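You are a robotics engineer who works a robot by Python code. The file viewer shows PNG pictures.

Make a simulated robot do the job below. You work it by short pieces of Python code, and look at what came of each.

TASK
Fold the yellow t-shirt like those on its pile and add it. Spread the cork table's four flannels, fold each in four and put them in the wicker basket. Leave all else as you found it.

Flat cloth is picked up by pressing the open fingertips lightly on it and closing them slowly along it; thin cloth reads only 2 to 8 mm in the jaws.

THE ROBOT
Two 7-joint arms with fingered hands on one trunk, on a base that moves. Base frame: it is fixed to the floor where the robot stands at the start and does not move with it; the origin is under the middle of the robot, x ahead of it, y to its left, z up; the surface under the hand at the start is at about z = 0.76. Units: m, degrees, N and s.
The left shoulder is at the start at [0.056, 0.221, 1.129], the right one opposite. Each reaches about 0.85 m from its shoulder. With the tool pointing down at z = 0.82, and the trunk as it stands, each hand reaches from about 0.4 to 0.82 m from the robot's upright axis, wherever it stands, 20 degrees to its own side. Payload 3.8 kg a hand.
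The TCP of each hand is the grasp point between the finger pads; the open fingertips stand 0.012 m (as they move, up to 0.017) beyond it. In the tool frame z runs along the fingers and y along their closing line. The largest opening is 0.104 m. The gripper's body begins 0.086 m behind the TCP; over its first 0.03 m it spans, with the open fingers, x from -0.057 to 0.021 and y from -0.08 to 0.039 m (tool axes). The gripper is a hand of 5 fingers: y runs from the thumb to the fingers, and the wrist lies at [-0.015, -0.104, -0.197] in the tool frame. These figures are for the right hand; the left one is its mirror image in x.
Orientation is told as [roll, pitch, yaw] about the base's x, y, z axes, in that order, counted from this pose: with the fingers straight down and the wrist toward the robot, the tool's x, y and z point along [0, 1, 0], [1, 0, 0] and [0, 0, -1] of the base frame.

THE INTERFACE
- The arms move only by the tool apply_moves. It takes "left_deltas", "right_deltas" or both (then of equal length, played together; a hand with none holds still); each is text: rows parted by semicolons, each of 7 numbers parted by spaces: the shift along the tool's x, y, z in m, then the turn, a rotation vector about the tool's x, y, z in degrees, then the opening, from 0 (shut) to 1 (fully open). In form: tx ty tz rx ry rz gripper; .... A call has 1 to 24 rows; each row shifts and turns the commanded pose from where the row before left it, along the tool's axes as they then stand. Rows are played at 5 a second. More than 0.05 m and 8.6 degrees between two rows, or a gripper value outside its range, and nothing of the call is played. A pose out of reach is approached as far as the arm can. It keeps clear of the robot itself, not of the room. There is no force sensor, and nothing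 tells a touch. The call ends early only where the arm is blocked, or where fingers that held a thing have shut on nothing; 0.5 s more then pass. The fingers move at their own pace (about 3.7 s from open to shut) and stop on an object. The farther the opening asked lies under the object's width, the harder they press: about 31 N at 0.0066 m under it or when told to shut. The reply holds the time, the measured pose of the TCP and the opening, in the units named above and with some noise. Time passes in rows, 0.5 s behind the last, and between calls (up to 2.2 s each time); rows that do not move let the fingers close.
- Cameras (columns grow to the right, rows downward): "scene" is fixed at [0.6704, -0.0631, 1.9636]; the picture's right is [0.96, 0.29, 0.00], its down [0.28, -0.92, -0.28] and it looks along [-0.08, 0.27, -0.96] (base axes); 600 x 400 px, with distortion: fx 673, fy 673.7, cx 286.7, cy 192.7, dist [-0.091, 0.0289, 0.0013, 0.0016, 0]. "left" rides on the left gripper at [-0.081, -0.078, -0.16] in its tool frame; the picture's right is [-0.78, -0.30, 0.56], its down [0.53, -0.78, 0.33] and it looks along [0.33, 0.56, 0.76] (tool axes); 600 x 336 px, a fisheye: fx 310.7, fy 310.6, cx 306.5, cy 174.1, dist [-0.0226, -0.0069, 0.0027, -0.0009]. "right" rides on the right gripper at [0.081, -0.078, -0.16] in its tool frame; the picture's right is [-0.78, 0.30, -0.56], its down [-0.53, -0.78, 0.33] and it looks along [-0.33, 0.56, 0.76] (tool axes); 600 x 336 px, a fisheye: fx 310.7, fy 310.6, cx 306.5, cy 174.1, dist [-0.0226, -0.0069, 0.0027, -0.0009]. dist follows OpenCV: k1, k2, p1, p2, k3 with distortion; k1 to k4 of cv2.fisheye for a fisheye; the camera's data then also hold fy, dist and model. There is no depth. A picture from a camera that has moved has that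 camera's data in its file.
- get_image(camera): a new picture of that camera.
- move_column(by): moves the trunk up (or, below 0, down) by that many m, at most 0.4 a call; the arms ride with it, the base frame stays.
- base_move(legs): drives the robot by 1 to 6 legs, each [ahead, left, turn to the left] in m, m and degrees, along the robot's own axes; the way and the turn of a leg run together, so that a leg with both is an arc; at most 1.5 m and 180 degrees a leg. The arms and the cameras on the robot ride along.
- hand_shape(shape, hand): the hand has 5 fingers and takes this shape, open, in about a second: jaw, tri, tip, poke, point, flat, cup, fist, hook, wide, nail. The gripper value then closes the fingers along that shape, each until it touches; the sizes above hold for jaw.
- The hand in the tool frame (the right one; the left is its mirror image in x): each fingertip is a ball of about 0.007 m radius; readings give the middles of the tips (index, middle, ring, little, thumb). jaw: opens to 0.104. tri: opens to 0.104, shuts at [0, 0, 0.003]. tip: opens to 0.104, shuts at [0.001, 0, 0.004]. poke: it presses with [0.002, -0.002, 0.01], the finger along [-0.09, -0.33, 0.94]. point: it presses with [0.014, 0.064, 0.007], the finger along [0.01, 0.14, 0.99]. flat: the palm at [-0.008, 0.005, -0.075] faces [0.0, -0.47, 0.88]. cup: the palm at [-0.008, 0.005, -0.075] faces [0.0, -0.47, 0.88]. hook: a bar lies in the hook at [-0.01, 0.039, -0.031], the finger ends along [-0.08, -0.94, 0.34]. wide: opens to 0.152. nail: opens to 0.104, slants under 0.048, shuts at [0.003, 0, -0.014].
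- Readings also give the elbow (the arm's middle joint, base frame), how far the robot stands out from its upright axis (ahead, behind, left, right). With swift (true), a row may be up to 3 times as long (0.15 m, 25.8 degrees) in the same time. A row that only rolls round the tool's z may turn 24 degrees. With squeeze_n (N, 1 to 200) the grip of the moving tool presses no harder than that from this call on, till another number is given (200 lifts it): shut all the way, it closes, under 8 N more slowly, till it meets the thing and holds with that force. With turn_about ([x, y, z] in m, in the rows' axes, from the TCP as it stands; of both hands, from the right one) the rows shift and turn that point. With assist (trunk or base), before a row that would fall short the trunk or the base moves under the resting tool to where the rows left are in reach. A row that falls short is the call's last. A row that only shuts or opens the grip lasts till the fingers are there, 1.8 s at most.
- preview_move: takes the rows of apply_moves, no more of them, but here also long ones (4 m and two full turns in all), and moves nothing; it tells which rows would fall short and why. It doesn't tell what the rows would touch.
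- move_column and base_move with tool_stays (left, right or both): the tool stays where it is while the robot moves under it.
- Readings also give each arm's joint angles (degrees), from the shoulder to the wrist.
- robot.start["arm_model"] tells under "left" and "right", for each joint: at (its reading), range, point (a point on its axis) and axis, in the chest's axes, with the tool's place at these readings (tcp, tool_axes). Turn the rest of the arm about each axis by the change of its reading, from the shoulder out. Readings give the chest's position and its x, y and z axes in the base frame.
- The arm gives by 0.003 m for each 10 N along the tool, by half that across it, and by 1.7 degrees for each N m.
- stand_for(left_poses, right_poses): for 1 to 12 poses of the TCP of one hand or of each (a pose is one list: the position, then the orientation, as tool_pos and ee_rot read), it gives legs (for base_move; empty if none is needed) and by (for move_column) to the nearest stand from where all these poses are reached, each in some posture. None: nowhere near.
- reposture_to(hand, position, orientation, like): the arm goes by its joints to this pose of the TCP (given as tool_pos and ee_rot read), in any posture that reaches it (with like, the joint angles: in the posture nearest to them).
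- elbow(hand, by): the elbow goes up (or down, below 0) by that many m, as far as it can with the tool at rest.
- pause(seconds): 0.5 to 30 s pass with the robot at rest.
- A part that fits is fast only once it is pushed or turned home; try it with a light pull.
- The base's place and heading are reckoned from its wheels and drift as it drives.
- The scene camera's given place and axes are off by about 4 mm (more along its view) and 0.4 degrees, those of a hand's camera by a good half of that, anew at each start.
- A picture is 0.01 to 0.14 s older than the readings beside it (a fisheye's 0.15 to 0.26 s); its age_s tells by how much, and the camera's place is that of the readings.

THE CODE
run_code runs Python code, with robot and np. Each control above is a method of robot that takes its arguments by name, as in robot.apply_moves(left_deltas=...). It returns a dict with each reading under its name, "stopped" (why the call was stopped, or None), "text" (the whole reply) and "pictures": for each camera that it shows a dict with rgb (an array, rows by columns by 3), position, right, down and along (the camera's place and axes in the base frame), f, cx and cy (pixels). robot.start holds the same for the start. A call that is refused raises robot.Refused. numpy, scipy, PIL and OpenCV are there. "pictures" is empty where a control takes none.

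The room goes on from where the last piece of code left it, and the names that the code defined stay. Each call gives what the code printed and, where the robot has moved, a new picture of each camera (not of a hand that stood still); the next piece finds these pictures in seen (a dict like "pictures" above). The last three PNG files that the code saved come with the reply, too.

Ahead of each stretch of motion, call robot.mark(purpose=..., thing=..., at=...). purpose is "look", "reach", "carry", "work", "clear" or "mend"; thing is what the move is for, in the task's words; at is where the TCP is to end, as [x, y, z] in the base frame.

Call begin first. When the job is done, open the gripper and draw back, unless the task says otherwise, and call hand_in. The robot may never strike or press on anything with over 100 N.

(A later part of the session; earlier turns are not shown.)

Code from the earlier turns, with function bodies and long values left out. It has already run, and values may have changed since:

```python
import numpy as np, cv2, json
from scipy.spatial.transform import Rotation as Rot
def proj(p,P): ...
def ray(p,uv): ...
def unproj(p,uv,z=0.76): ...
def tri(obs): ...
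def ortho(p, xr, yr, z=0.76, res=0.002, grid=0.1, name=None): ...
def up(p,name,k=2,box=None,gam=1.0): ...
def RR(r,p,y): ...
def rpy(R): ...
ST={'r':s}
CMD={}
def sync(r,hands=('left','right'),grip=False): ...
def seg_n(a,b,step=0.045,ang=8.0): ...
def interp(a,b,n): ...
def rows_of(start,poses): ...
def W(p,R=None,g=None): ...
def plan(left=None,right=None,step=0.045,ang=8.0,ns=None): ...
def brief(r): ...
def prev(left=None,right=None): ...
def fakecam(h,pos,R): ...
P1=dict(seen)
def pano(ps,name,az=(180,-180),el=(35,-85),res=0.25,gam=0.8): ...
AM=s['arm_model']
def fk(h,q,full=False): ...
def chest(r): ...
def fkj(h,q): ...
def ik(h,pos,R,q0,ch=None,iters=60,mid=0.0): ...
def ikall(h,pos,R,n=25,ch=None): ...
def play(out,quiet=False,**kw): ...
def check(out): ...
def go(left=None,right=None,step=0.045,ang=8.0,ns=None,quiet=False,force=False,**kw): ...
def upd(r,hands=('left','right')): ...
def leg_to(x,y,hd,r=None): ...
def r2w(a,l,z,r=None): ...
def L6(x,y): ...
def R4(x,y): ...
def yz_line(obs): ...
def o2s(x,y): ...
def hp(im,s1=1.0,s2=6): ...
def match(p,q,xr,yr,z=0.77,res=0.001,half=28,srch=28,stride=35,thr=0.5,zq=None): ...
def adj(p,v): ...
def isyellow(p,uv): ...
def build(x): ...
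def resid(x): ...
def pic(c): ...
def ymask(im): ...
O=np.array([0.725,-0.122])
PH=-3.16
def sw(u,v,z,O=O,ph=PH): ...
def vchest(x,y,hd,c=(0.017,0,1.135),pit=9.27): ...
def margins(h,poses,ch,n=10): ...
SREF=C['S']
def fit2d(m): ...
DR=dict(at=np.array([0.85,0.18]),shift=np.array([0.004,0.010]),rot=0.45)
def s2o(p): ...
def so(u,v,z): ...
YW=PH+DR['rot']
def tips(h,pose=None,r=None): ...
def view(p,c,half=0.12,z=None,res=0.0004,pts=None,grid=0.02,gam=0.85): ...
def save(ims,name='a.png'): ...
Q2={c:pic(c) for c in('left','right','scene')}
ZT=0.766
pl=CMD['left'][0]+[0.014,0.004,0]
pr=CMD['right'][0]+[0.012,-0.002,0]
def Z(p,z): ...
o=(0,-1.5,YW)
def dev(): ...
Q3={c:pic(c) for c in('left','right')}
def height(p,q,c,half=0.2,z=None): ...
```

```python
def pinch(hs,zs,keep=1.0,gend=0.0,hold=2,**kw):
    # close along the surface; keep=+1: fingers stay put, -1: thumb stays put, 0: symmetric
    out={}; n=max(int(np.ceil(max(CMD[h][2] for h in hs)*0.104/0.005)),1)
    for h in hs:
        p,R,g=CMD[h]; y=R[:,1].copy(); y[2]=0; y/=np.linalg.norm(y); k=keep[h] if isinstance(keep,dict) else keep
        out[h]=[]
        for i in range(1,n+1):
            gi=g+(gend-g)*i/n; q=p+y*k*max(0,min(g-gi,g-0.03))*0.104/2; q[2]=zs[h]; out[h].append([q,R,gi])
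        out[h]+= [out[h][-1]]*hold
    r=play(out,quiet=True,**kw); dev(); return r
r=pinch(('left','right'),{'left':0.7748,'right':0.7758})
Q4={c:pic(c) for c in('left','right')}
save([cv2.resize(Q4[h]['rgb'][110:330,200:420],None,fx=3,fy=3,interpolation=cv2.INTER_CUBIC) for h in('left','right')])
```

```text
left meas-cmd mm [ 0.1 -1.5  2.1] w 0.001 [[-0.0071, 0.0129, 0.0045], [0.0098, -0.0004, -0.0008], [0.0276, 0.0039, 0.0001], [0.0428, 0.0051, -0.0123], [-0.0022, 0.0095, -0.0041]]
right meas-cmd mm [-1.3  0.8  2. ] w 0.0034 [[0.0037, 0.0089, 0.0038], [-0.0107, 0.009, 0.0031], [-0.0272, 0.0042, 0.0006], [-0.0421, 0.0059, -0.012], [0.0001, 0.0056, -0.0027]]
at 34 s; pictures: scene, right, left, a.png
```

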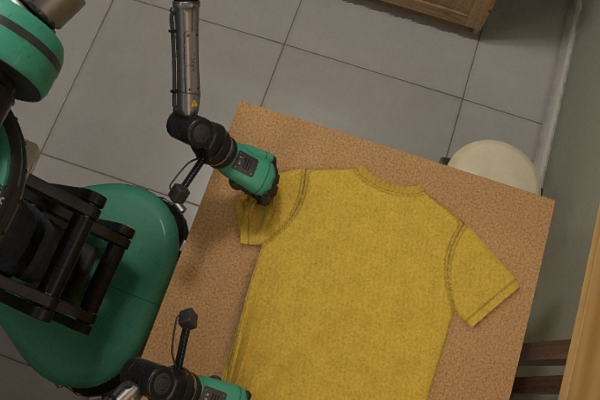

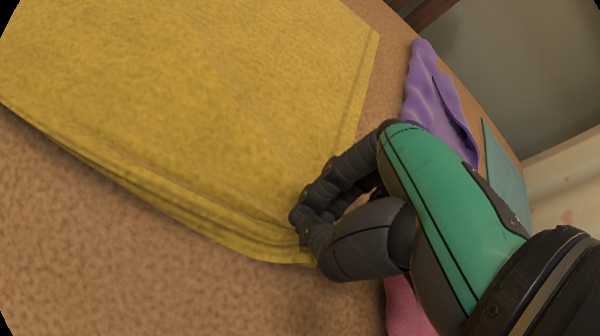

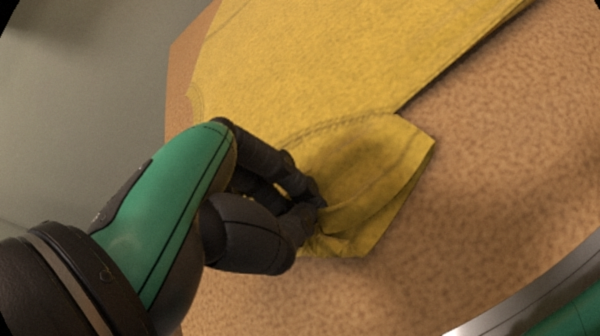

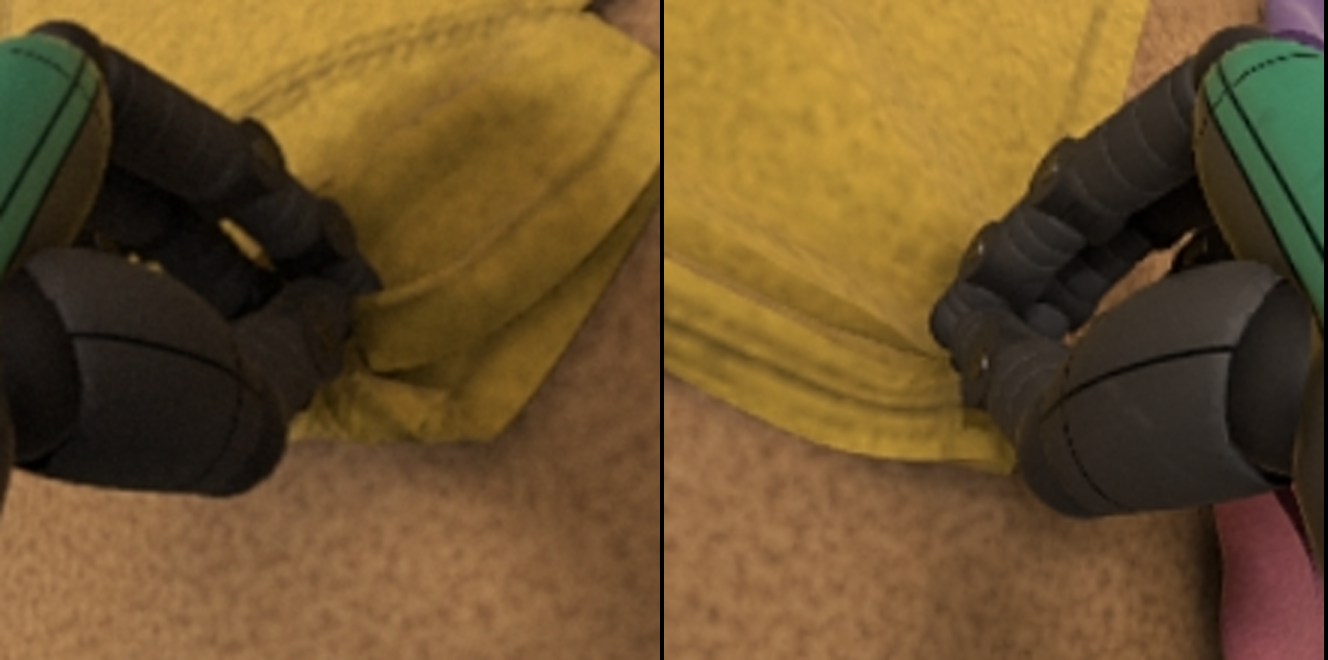

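```python
robot.mark(purpose="work",thing="yellow t-shirt",at=list(so(0.05,0.365,0.79)))
pl=CMD['left'][0].copy(); pr=CMD['right'][0].copy()
r=go(left=[W(Z(pl+[0.008,0,0],0.825))],right=[W(Z(pr+[0.003,0,0],0.805))],step=0.012); dev()
def closeups(hs=('left','right'),name='a.png',k=2.2,box=(150,60,450,336)):
    q={c:pic(c) for c in hs}
    save([(255*(cv2.resize(q[h]['rgb'][box[1]:box[3],box[0]:box[2]],None,fx=k,fy=k,interpolation=cv2.INTER_CUBIC)/255.)**0.75).astype(np.uint8) for h in hs],name); return q
q=closeups()
```

```text
t 35.3 stopped: None | base [0.0776, 0.0706, -3.5] trunk [-0.208, 0.249]
  left [0.532, 0.2671, 0.8247] [0.1, -1.5, -2.8] w 0.0003 q [-41.6, 118.7, 25.1, 134.4, 34.6, -50.1, 95.3]
  right [0.599, -0.0862, 0.8049] [0.0, -1.5, -2.7] w 0.0 q [106.8, 43.9, -120.4, 112.6, 41.6, -56.7, 89.8]
left meas-cmd mm [-0.5  0.2 -0.3] w 0.0003 [[-0.0071, 0.0129, 0.0045], [0.0107, -0.002, -0.0015], [0.0268, 0.0026, 0.0002], [0.0434, 0.0041, -0.0123], [-0.0022, 0.0095, -0.0041]]
right meas-cmd mm [-0.2 -0.2 -0.1] w 0.0 [[0.0081, 0.0041, 0.0024], [-0.0115, 0.006, 0.0028], [-0.0272, 0.0042, 0.0006], [-0.0421, 0.0059, -0.012], [-0.0012, 0.0109, -0.0037]]
at 35 s; pictures: scene, right, left, a.png
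```

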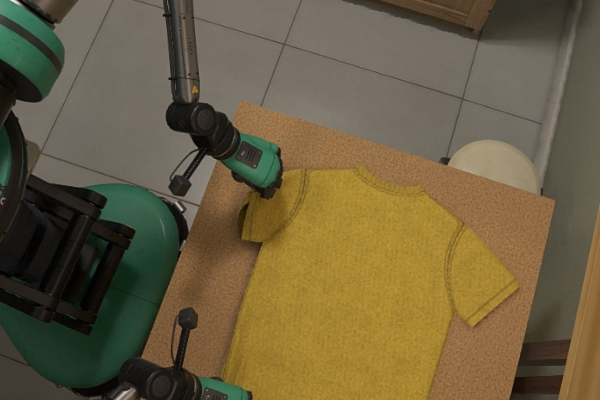

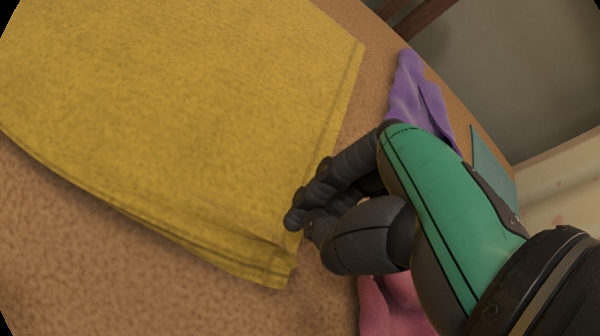

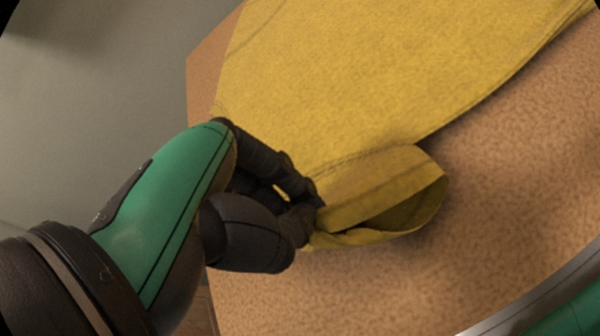

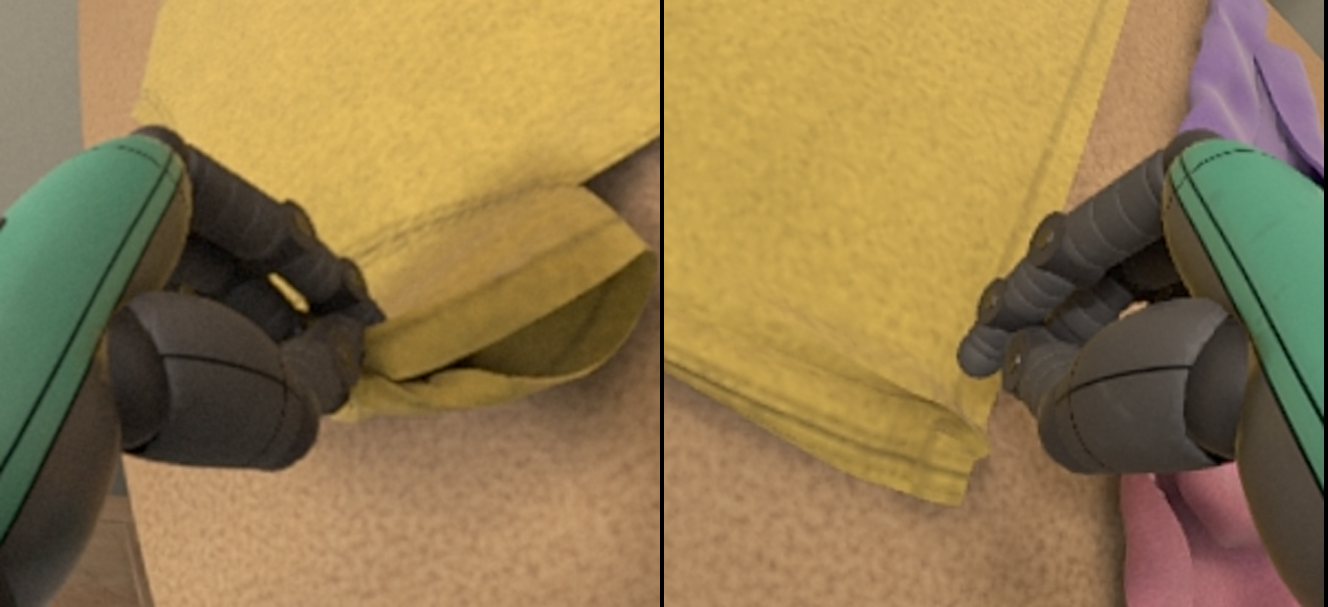

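```python
save([view(q['right'],CMD['right'][0],pts=tips('right'),z=0.770,half=0.1,res=0.0003),view(pic('scene'),(0.62,0.15),half=0.3,res=0.001,grid=0.05)])
```

```text
at 36 s; pictures: a.png
```

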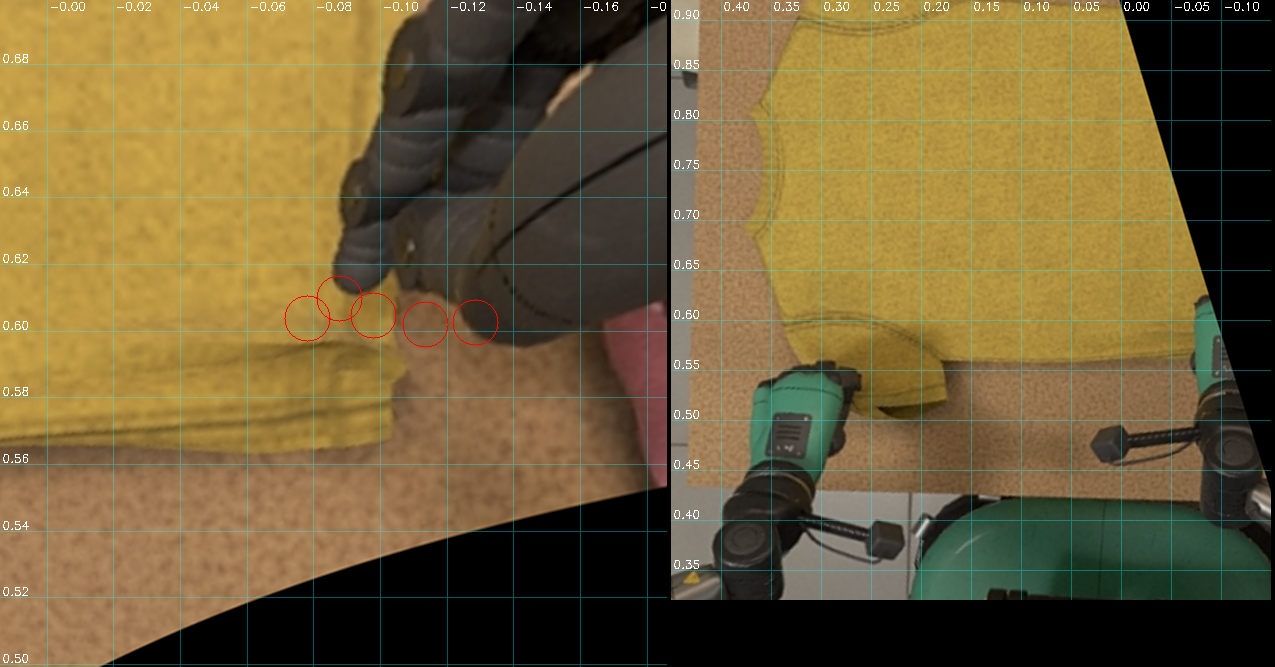

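```python
robot.mark(purpose="mend",thing="yellow t-shirt",at=[0.595,-0.082,0.776])
p=np.array([0.585,-0.082,0.80])
r=go(right=[W(p,None,0.45),W(Z(p,0.785)),W(Z(p,0.7755))],ns=[8,1,2],quiet=True); dev()
r=pinch(('right',),{'right':0.7755},keep=0.5,hold=1,squeeze_n=10)
q=closeups(('right',),k=3)
```

```text
left meas-cmd mm [-0.8 -0.2  0.1] w 0.0003 [[-0.0071, 0.0129, 0.0045], [0.0107, -0.002, -0.0015], [0.0268, 0.0026, 0.0002], [0.0434, 0.0041, -0.0123], [-0.0022, 0.0095, -0.0041]]
right meas-cmd mm [0.4 0.  1.3] w 0.0479 [[0.0064, 0.0311, 0.004], [-0.0118, 0.0306, 0.0024], [-0.0272, 0.0317, 0.0], [-0.0426, 0.033, -0.0127], [-0.0008, -0.0327, 0.003]]
left meas-cmd mm [-0.6 -0.1 -0.1] w 0.0003 [[-0.0071, 0.0129, 0.0045], [0.0107, -0.002, -0.0015], [0.0268, 0.0026, 0.0002], [0.0434, 0.0041, -0.0123], [-0.0022, 0.0095, -0.0041]]
right meas-cmd mm [ 0.9 -0.1  1.1] w 0.0146 [[0.005, 0.0109, 0.0034], [-0.0109, 0.0119, 0.0034], [-0.0273, 0.0105, 0.0003], [-0.0427, 0.0119, -0.0118], [0.0011, -0.006, 0.0002]]
at 41 s; pictures: scene, right, a.png
```

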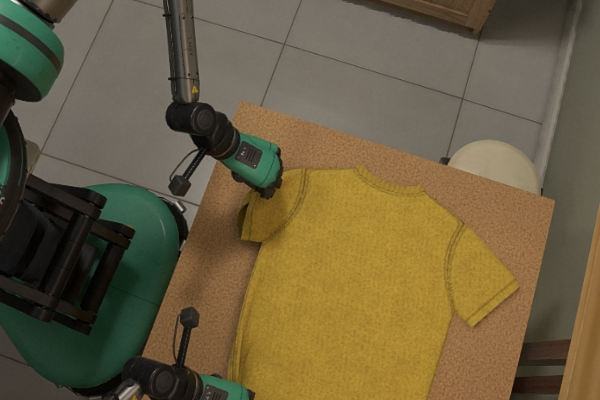

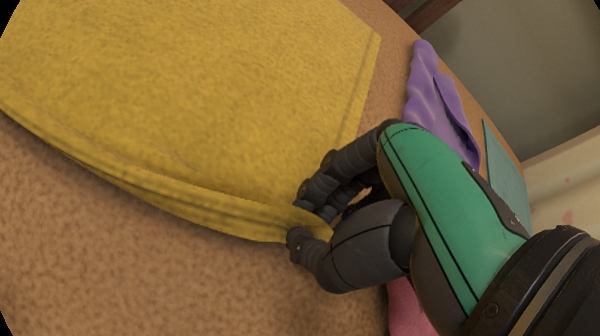

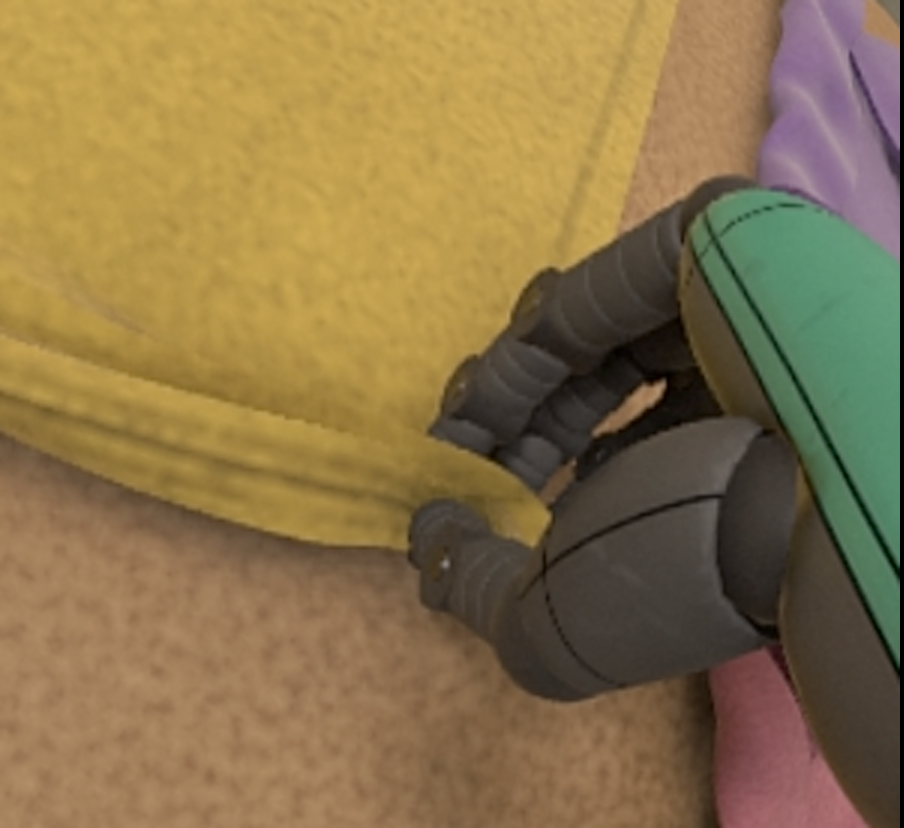

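```python
robot.mark(purpose="work",thing="yellow t-shirt",at=list(so(0.03,0.36,0.79)))
def o2s_(p):
    p=np.array(p,float); a=-np.radians(DR['rot']); R=np.array([[np.cos(a),-np.sin(a)],[np.sin(a),np.cos(a)]])
    p[:2]=R@(p[:2]-DR['at']-DR['shift'])+DR['at']; return p
def uv_(p):
    p=o2s_(p); a=np.radians(PH); d=p[:2]-O; return np.array([d[0]*np.cos(a)+d[1]*np.sin(a),-d[0]*np.sin(a)+d[1]*np.cos(a),p[2]])
ul,ur=uv_(CMD['left'][0]),uv_(CMD['right'][0]); print(ul,ur)
Lw=[W(so(-0.17,ul[1],0.865)),W(so(-0.11,ul[1],0.893),(0,0,YW)),W(so(-0.05,ul[1],0.875),(0,6,YW))]
Rw=[W(so(-0.125,ur[1],0.805)),W(so(-0.10,ur[1],0.822),(0,0,YW)),W(so(-0.072,ur[1],0.817),(0,6,YW))]
r=go(left=Lw,right=Rw,step=0.02); dev()
q=closeups()
```

```text
[-0.21657373  0.3700357   0.825     ] [-0.13675643  0.02401702  0.7755    ]
t 44.7 stopped: None | base [0.0776, 0.0706, -3.5] trunk [-0.208, 0.249]
  left [0.6989, 0.2599, 0.8751] [-0.1, 6.1, -2.8] w 0.0003 q [-50.5, 140.7, 39.4, 92.3, 86.1, -39.3, 55.8]
  right [0.6609, -0.0854, 0.8171] [0.0, 6.0, -2.7] w 0.0102 q [107.3, 34.9, -117.7, 92.4, 64.2, -51.9, 70.7]
left meas-cmd mm [-0.   0.9  0.1] w 0.0003 [[-0.0071, 0.0129, 0.0045], [0.0107, -0.002, -0.0015], [0.0268, 0.0026, 0.0002], [0.0434, 0.0041, -0.0123], [-0.0022, 0.0095, -0.0041]]
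right meas-cmd mm [0.3 0.2 0.1] w 0.0102 [[0.0067, 0.0107, 0.0029], [-0.012, 0.0095, 0.0034], [-0.0265, 0.0062, -0.0001], [-0.0437, 0.0077, -0.0126], [0.0006, -0.0061, 0.0011]]
at 45 s; pictures: scene, right, left, a.png
```

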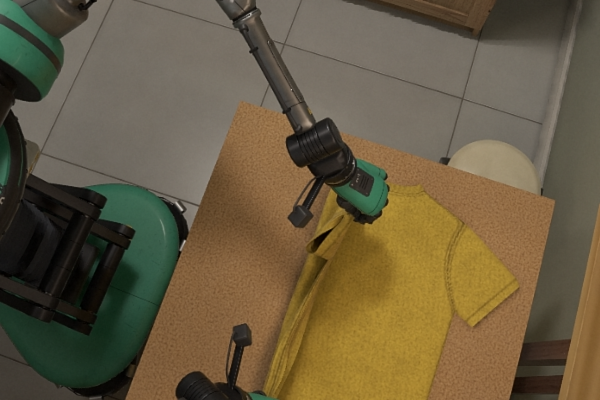

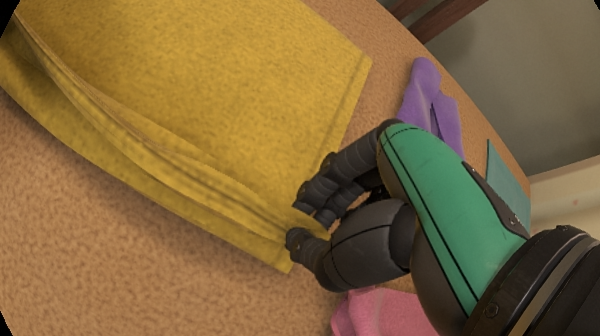

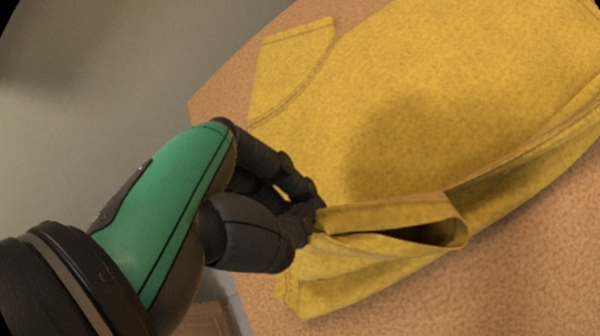

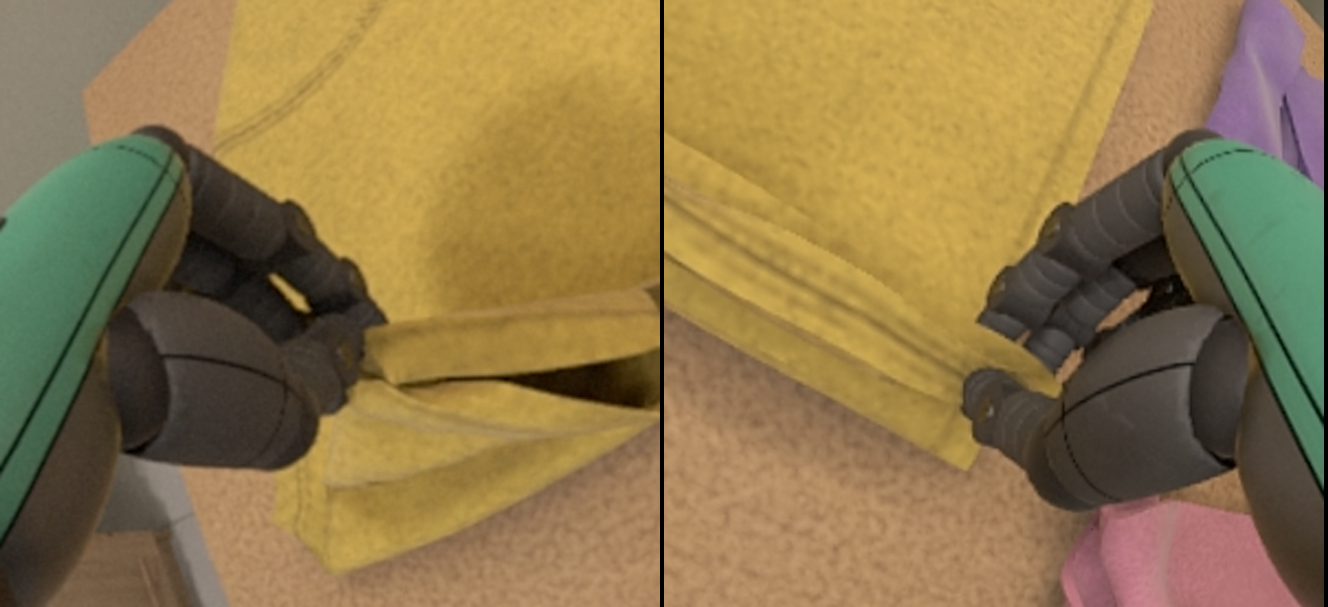

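```python
def shirtview(p,odo=True,z=None,res=0.0009,ur=(-0.3,0.32),vr=(-0.08,0.56),lines=(-0.095,0.095),gam=0.8):
    z=ZT+0.004 if z is None else z
    us=np.arange(ur[1],ur[0],-res); vs=np.arange(vr[1],vr[0],-res); U,V=np.meshgrid(us,vs,indexing='ij')
    f=so if odo else sw
    o=f(0,0,z); eu=f(1,0,z)-o; ev=f(0,1,z)-o
    P=o+U.reshape(-1,1)*eu+V.reshape(-1,1)*ev; uv=proj(p,P).astype(np.float32)
    im=cv2.remap(np.ascontiguousarray(p['rgb']),uv[:,0].reshape(U.shape),uv[:,1].reshape(U.shape),cv2.INTER_CUBIC)
    im=(255*(im/255.)**gam).astype(np.uint8); ov=im.copy()
    for u in np.arange(np.ceil(ur[0]*20)/20,ur[1],0.05):
        r=int((ur[1]-u)/res); cv2.line(ov,(0,r),(im.shape[1],r),(0,255,255),1); cv2.putText(ov,'%.2f'%u,(2,r-2),0,0.35,(255,255,255),1); cv2.putText(im,'%.2f'%u,(2,r-2),0,0.35,(255,255,255),1)
    for v in np.arange(np.ceil(vr[0]*20)/20,vr[1],0.05):
        c=int((vr[1]-v)/res); cv2.line(ov,(c,0),(c,im.shape[0]),(0,255,255),1); cv2.putText(ov,'%.2f'%v,(c+2,10),0,0.35,(255,255,255),1); cv2.putText(im,'%.2f'%v,(c+2,10),0,0.35,(255,255,255),1)
    im=cv2.addWeighted(ov,0.25,im,0.75,0)
    for u in lines:
        r=int((ur[1]-u)/res)
        for c in range(0,im.shape[1],12): cv2.line(im,(c,r),(c+5,r),(255,0,0),1)
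    return im
save([shirtview(pic('scene'),False),shirtview(q['right'])])
```

```text
at 45 s; pictures: a.png
```

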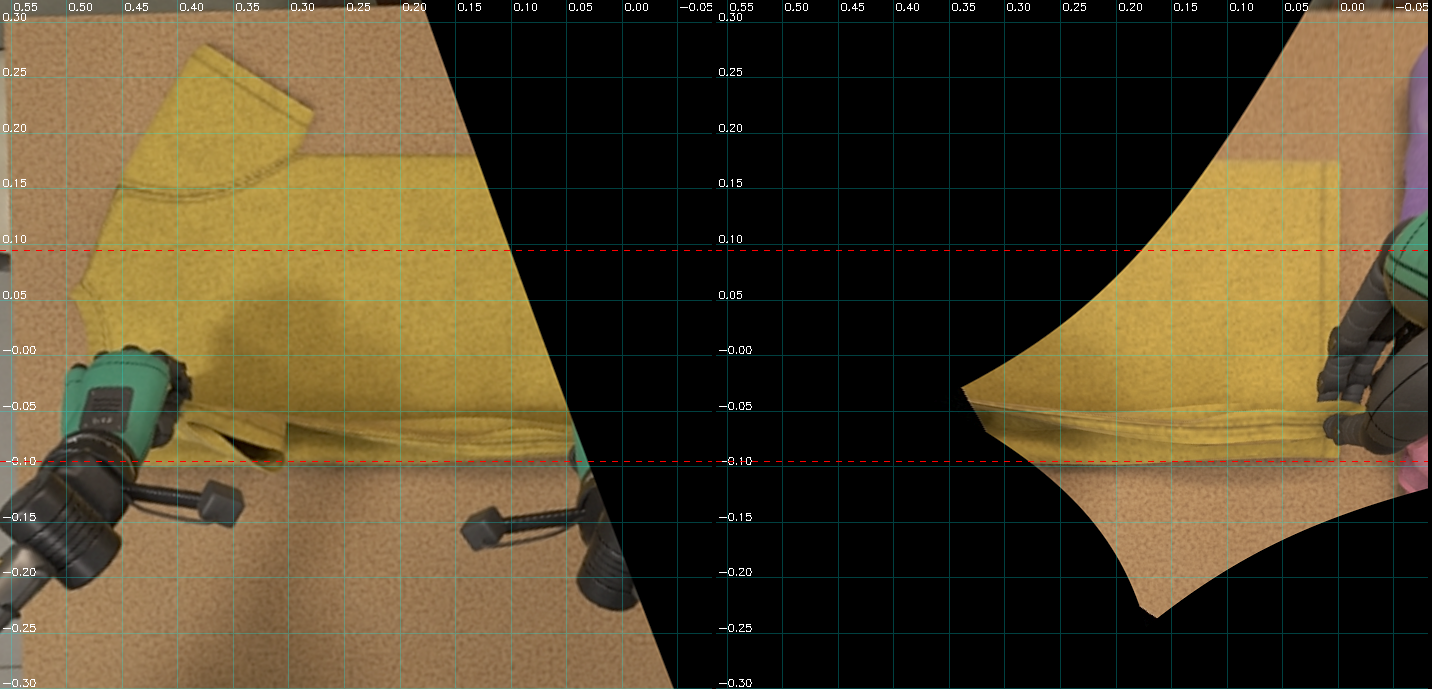

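```python
Lw=[W(so(-0.01,ul[1],0.845),(0,12,YW)),W(so(0.022,ul[1],0.803),(0,18,YW))]
Rw=[W(so(-0.055,ur[1],0.805),(0,12,YW)),W(so(-0.043,ur[1],0.793),(0,20,YW))]
r=go(left=Lw,right=Rw,step=0.02)
q=closeups(name='b.png')
save([shirtview(pic('scene'),False),shirtview(q['left'])])
```

```text
PREVIEW: ['left hand would fall short: row 4, 5, 6 (row 4: joint 1, 2 at its end (1 is at the shoulder); short by 0.013 m and 1.0 degrees; another posture of the arm reaches the last pose; with assist the robot looks for a place from which the rows are in reach)']
Traceback (most recent call last):
  File "code37", line 4, in <module>
    r=go(left=Lw,right=Rw,step=0.02)
  File "code12", line 22, in go
    if not force and not check(out): raise RuntimeError('not in reach')
                                     ^^^^^^^^^^^^^^^^^^^^^^^^^^^^^^^^^^
RuntimeError: not in reach
at 45 s; pictures: scene
```

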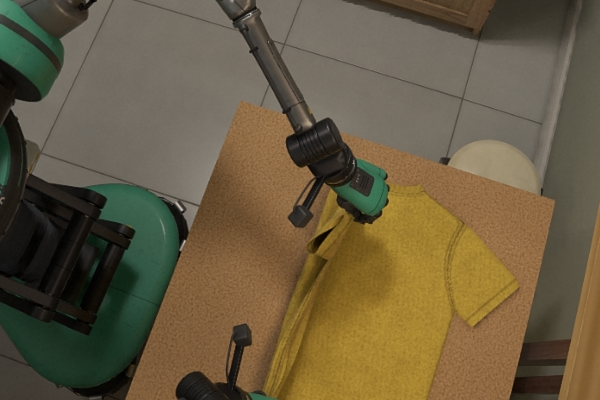

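```python
def selfmotion(h,sign,n=40,q=None):
    q=np.array(ST['r'][h+'_joint angles'] if q is None else q,float); c,Rc=chest(ST['r']); p0,R0_=fk(h,q); out=[];prevn=None
    lo,hi=np.array(AM[h]['range']).T
    for i in range(n):
        p,R,J=fkj(h,q); nv=np.linalg.svd(J)[2][-1]
        if prevn is None:
            e0=fk(h,q,True)[2][3]; e1=fk(h,q+nv,True)[2][3]; nv*=np.sign((Rc@(e1-e0))[2])*sign
        elif nv@prevn<0: nv=-nv
        prevn=nv; q,e,m=ik(h,c+Rc@p0,Rc@R0_,q+8*nv)
        out.append((q.round().astype(int).tolist(),(c+Rc@fk(h,q,True)[2][3]).round(2).tolist(),round(m)))
        if m<1: break
    return out
print(ST['r']['left_elbow'],ST['r']['right_elbow'])
for o in selfmotion('left',-1)[::3]: print(o)
print()
for o in selfmotion('right',-1,25)[::3]: print(o)
```

```text
[0.373, 0.4449, 1.2289] [0.3641, -0.314, 1.1509]
([-54, 138, 45, 92, 83, -43, 55], [0.37, 0.45, 1.22], 9)
([-65, 132, 61, 92, 75, -51, 53], [0.37, 0.47, 1.17], 1)

([103, 36, -112, 92, 62, -55, 69], [0.36, -0.32, 1.14], 35)
([91, 39, -96, 92, 55, -63, 63], [0.35, -0.33, 1.09], 51)
([78, 38, -79, 92, 48, -70, 57], [0.34, -0.33, 1.04], 45)
([66, 35, -63, 92, 40, -76, 50], [0.33, -0.31, 1.0], 39)
([55, 29, -48, 92, 31, -82, 42], [0.32, -0.29, 0.96], 33)
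([47, 20, -34, 92, 20, -86, 32], [0.3, -0.25, 0.92], 29)
([41, 9, -22, 92, 9, -89, 21], [0.29, -0.2, 0.9], 26)
([37, -4, -10, 92, -4, -90, 10], [0.28, -0.14, 0.88], 19)
([36, -16, 0, 92, -16, -88, -2], [0.28, -0.08, 0.89], 7)
at 45 s; pictures: none, as the robot has not moved
```

```python
q0=ST['r']['left_joint angles']
for bx in (0.0776,0.13,0.18,0.22):
    ch=vchest(bx,0.0706-(bx-0.0776)*0.06,-3.5); q=q0; o=[]
    for p,oo in ((CMD['left'][0],CMD['left'][1]),(so(-0.01,ul[1],0.845),(0,12,YW)),(so(0.022,ul[1],0.803),(0,18,YW)),(so(0.07,ul[1],0.83),(0,10,YW))):
        q,e,m=ik('left',p,oo,q,ch); o.append((q.round().astype(int).tolist(),round(e,3)))
    print(bx,o)
prev(left=[W(so(-0.01,ul[1],0.845),(0,5,YW)),W(so(0.022,ul[1],0.803),(0,5,YW)),W(so(0.06,ul[1],0.83),(0,0,YW))])
```

```text
0.0776 [([-50, 141, 39, 93, 86, -39, 56], np.float64(0.0)), ([-64, 147, 48, 72, 98, -44, 39], np.float64(0.0)), ([-66, 147, 46, 69, 104, -42, 34], np.float64(0.048)), ([-66, 147, 49, 67, 98, -38, 37], np.float64(0.056))]
0.13 [([-43, 135, 34, 106, 77, -40, 66], np.float64(0.0)), ([-53, 143, 38, 89, 94, -40, 50], np.float64(0.0)), ([-66, 147, 46, 73, 102, -44, 38], np.float64(0.01)), ([-66, 147, 49, 70, 96, -40, 40], np.float64(0.016))]
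0.18 [([-37, 129, 30, 118, 70, -43, 73], np.float64(0.0)), ([-47, 138, 34, 103, 85, -40, 61], np.float64(0.0)), ([-59, 145, 38, 86, 99, -40, 46], np.float64(0.0)), ([-58, 147, 39, 82, 95, -37, 48], np.float64(0.0))]
0.22 [([-32, 124, 27, 127, 64, -47, 77], np.float64(0.0)), ([-42, 134, 30, 112, 78, -41, 68], np.float64(0.0)), ([-53, 141, 34, 97, 91, -39, 55], np.float64(0.0)), ([-52, 143, 35, 93, 87, -36, 58], np.float64(0.0))]
left hand would fall short: row 2, 3 (row 2: joint 1, 2 at its end (1 is at the shoulder); short by 0.024 m and 0.0 degrees; another posture of the arm reaches the last pose; with assist the robot looks for a place from which the rows are in reach)
left fingertips at the last pose, as now bent (base frame): [[0.821, 0.246, 0.825], [0.807, 0.264, 0.831], [0.812, 0.281, 0.83], [0.815, 0.297, 0.842], [0.817, 0.252, 0.834]]
at 45 s; pictures: scene
```

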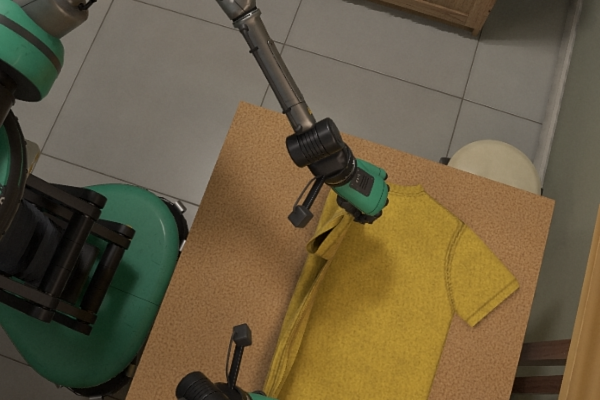

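```python
sc=pic('scene')
save([(255*(cv2.resize(p['rgb'][130:400,0:220],None,fx=3,fy=3,interpolation=cv2.INTER_CUBIC)/255.)**0.55).astype(np.uint8) for p in (P1['scene'],sc)])
print(robot.stand_for(left_poses=[list(so(0.255,0.365,0.776))+[0,0,YW]],right_poses=[list(so(0.16,0.022,0.776))+[0,0,YW]])['text'])
```

```text
legs: [[0.15, 0.075, 0.0], [0.0, 0.0, -15.0]]
by: -0.1
at 45 s; pictures: scene, a.png
```

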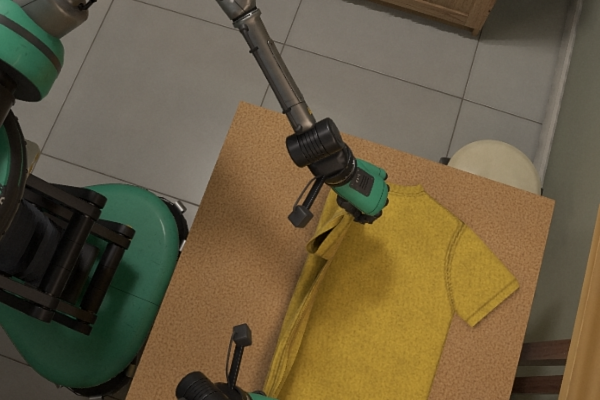

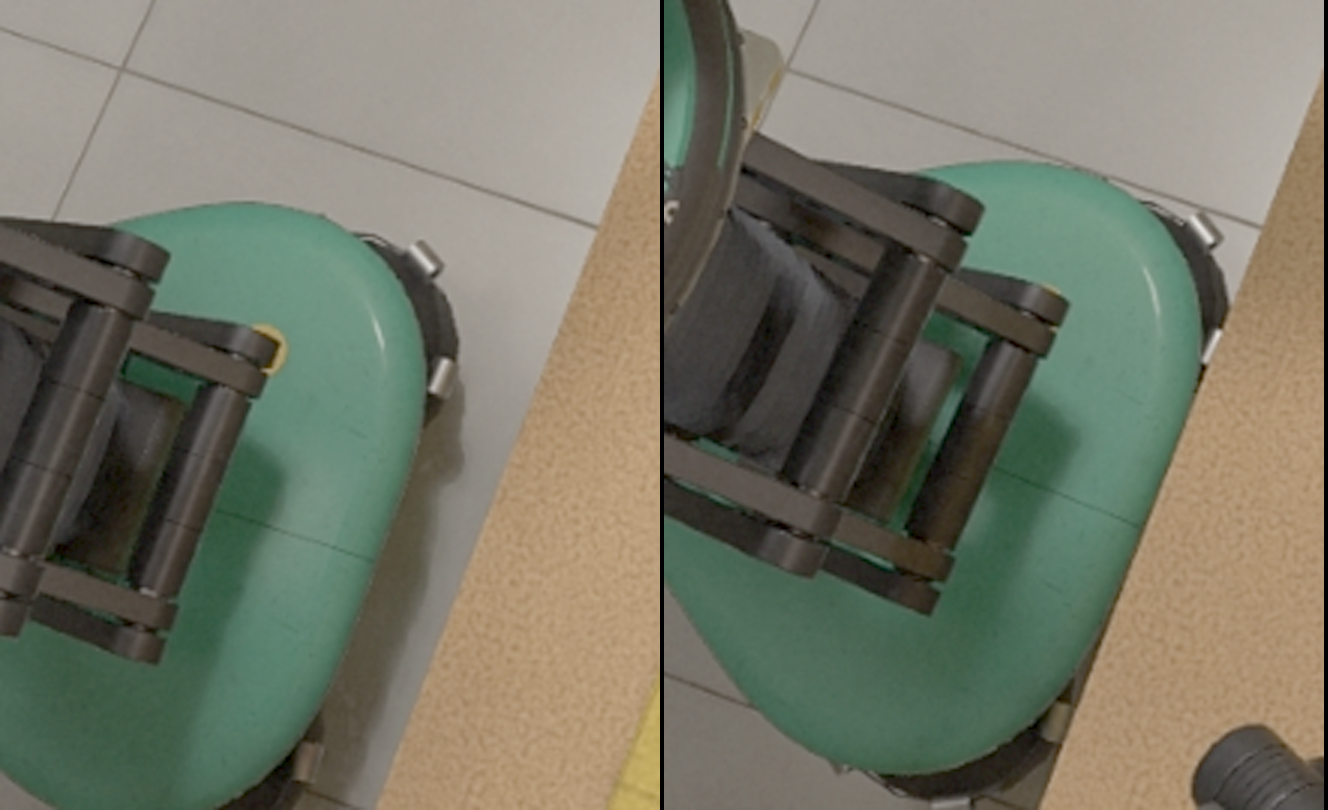

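```python
def inrobot(p,pose):
    X,Y,H=pose; Rz=Rot.from_euler('z',-H,degrees=True).as_matrix(); q=dict(p)
    q['position']=Rz@(p['position']-np.array([X,Y,0]))
    for k in('right','down','along'): q[k]=Rz@p[k]
    return q
a=inrobot(SREF,(0,0,0)); b=inrobot(SREF,(0.0776-0.004,0.0706-0.004,-3.95))
def px(x,y): return np.array([x/3-0.33,130+y/3-0.33])
for n,u,v in(('low knee L',(272,345),(1068-664,305)),('low knee R',(158,662),(932-664,615)),('upper L',(168,258),(983-664,208)),('base front',(378,557),(1142-664,526))):
    print(n,tri([(a,px(*u)),(b,px(*v))]))
```

```text
low knee L (array([0.21862427, 0.09687175, 0.6485124 ]), [array([-0.9, -0.4]), array([0.9, 0.6])])
low knee R (array([ 0.17796848, -0.12637926,  0.50842379]), [array([-0.1, -0.1]), array([0.1, 0.2])])
upper L (array([0.2007126 , 0.10645667, 0.82752405]), [array([-1.3, -1. ]), array([1.2, 1.2])])
base front (array([ 0.23905134, -0.00028773,  0.25578946]), [array([-0.2,  0. ]), array([0.2, 0.1])])
at 45 s; pictures: none, as the robot has not moved
```

```python
keepL,keepR=list(CMD['left']),list(CMD['right'])
r=upd(robot.base_move(legs=[leg_to(0.165,0.075,-12)],tool_stays='both'))
print(CMD['left'][0]-keepL[0],CMD['right'][0]-keepR[0])
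out=plan(left=Lw,right=Rw,step=0.02); print(check(out))
q={c:pic(c) for c in('left','right','scene')}
for h in('left','right'):
    m=match(SREF,q[h],(0.37,1.1),(-0.2,0.48),z=ZT+0.002,thr=0.4,srch=35,stride=25); print(h,fit2d(m) if len(m)>3 else len(m))
```

```text
t 47.9 stopped: None | base [0.1618, 0.0782, -11.5] trunk [-0.208, 0.248]
  left [0.6967, 0.2617, 0.875] [0.1, 5.9, -2.8] w 0.0003 q [-29.5, 116.3, 23.5, 122.0, 65.7, -49.3, 71.4]
  right [0.6603, -0.0842, 0.8167] [-0.1, 6.0, -2.5] w 0.0102 q [108.0, 33.0, -117.2, 106.2, 57.6, -55.7, 78.4]
[-0.00222723  0.00268651  0.        ] [-0.0002918   0.00137804 -0.0003    ]
True
left {'n': 79, 'at': array([0.835, 0.169]), 'shift': array([0.0038, 0.0067]), 'rot': np.float64(0.23), 'scale': np.float64(0.9989), 'err': 0.0004}
right {'n': 12, 'at': array([0.735, 0.034]), 'shift': array([0.0032, 0.0093]), 'rot': np.float64(0.37), 'scale': np.float64(0.9966), 'err': 0.0002}
at 48 s; pictures: scene
```

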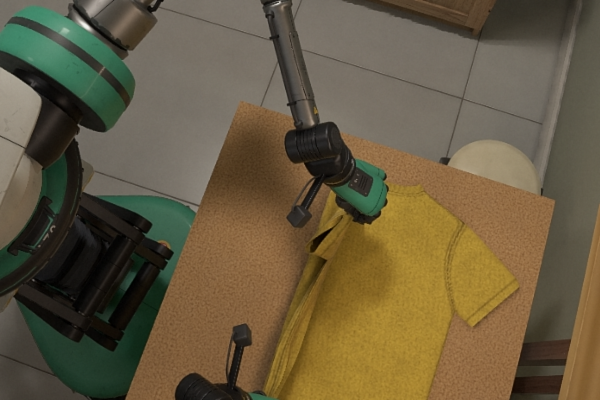

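```python
DR=dict(at=np.array([0.8,0.12]),shift=np.array([0.0035,0.008]),rot=0.3); YW=PH+0.3
Lw=[W(so(-0.01,ul[1],0.845),(0,12,YW)),W(so(0.022,ul[1],0.803),(0,18,YW))]
Rw=[W(so(-0.055,ur[1],0.805),(0,12,YW)),W(so(-0.043,ur[1],0.793),(0,20,YW))]
r=go(left=Lw,right=Rw,step=0.02)
q=closeups(name='b.png')
save([shirtview(pic('scene'),False),shirtview(q['left'])])
```

```text
t 49.7 stopped: None | base [0.1618, 0.0782, -11.5] trunk [-0.208, 0.248]
  left [0.77, 0.2533, 0.8033] [0.0, 18.0, -2.9] w 0.0003 q [-55.3, 134.8, 34.8, 89.7, 94.3, -41.7, 49.4]
  right [0.6877, -0.0877, 0.7936] [0.0, 19.8, -2.8] w 0.0099 q [102.6, 24.6, -113.4, 84.6, 80.0, -58.0, 56.5]
at 50 s; pictures: scene, right, left, b.png, a.png
```

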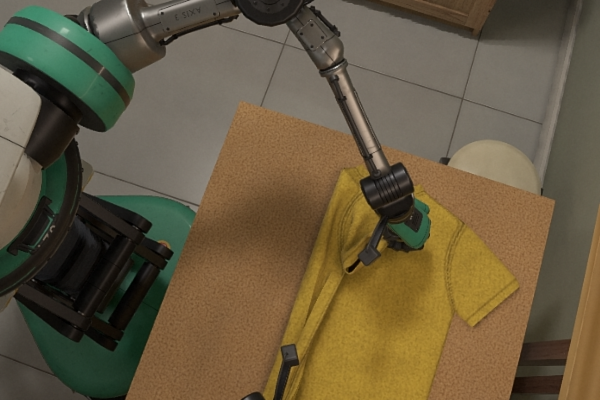

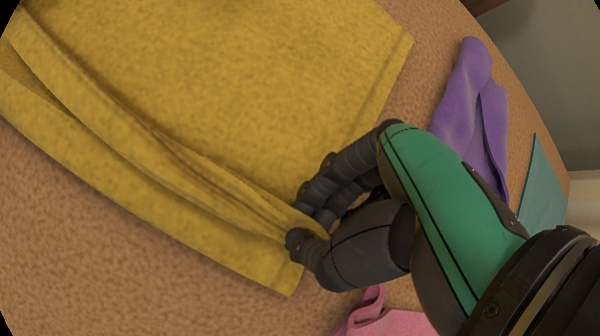

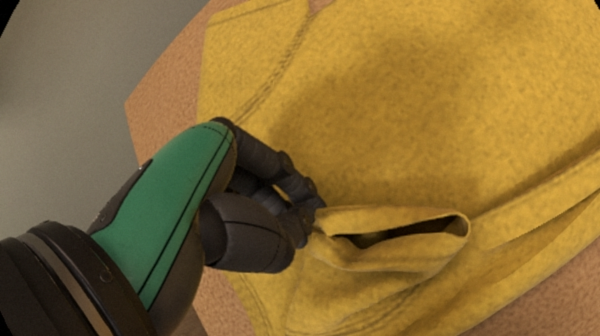

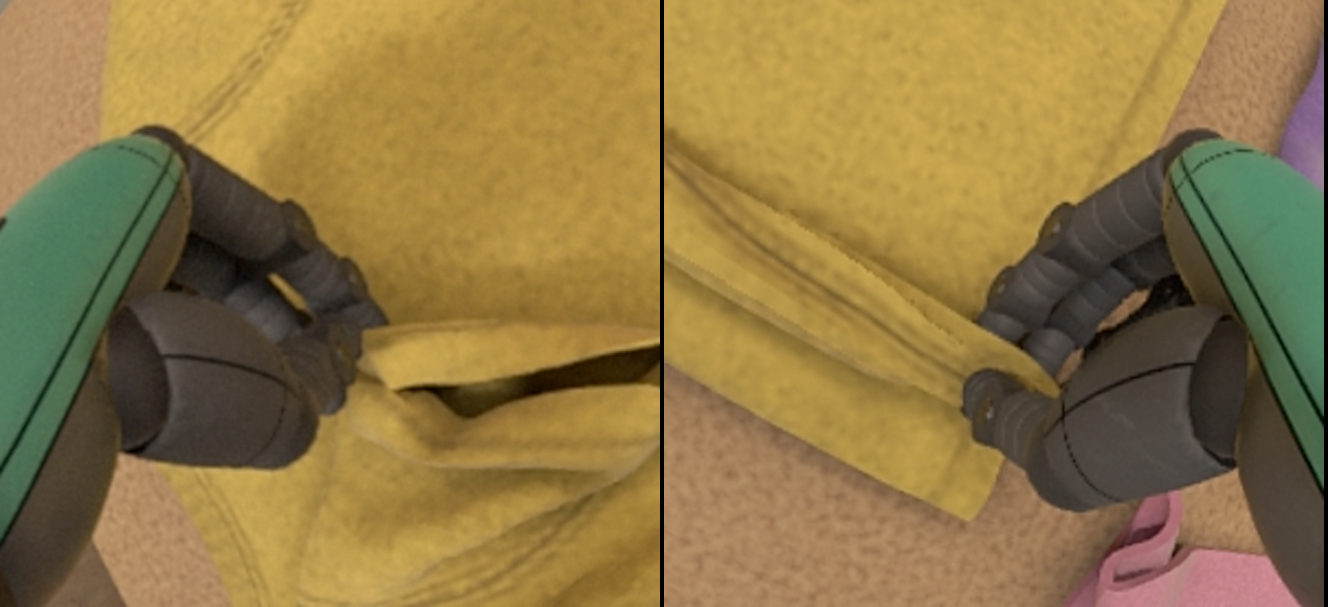

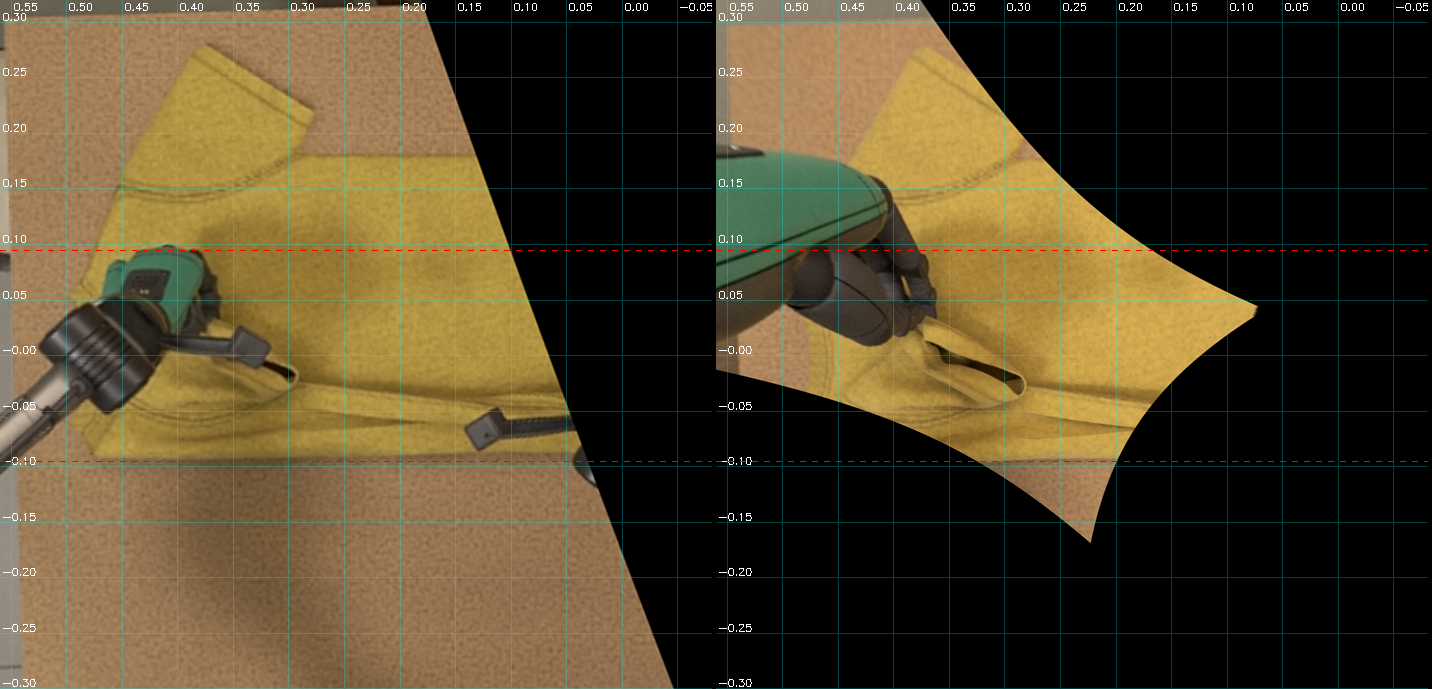

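```python
robot.mark(purpose="clear",thing="yellow t-shirt",at=list(so(0.05,0.37,0.80)))
Lw=[W(so(0.04,ul[1],0.803),(0,14,YW),0.35)]
Rw=[W(so(-0.028,ur[1],0.793),(0,14,YW),0.35)]
r=go(left=Lw,right=Rw,ns=[7]); dev()
q=closeups(name='b.png')
```

```text
t 52.5 stopped: None | base [0.1618, 0.0782, -11.5] trunk [-0.208, 0.248]
  left [0.7882, 0.2524, 0.8041] [0.1, 14.3, -2.9] w 0.036 q [-55.5, 135.7, 34.4, 88.6, 91.0, -38.8, 52.1]
  right [0.7021, -0.0886, 0.7934] [0.0, 14.1, -2.9] w 0.0354 q [104.0, 24.8, -115.8, 86.5, 74.3, -53.7, 61.7]
left meas-cmd mm [ 0.  -0.8  1.1] w 0.036 [[-0.0059, 0.0259, 0.0031], [0.01, 0.0249, 0.0044], [0.0281, 0.0262, -0.0001], [0.0425, 0.0285, -0.0122], [-0.0009, -0.0264, 0.0036]]
right meas-cmd mm [-0.9  0.4  0.4] w 0.0354 [[0.0064, 0.0249, 0.0041], [-0.0111, 0.0249, 0.0038], [-0.028, 0.0261, -0.0007], [-0.0426, 0.0273, -0.0112], [0.0001, -0.0261, 0.0031]]
at 53 s; pictures: scene, right, left, b.png
```

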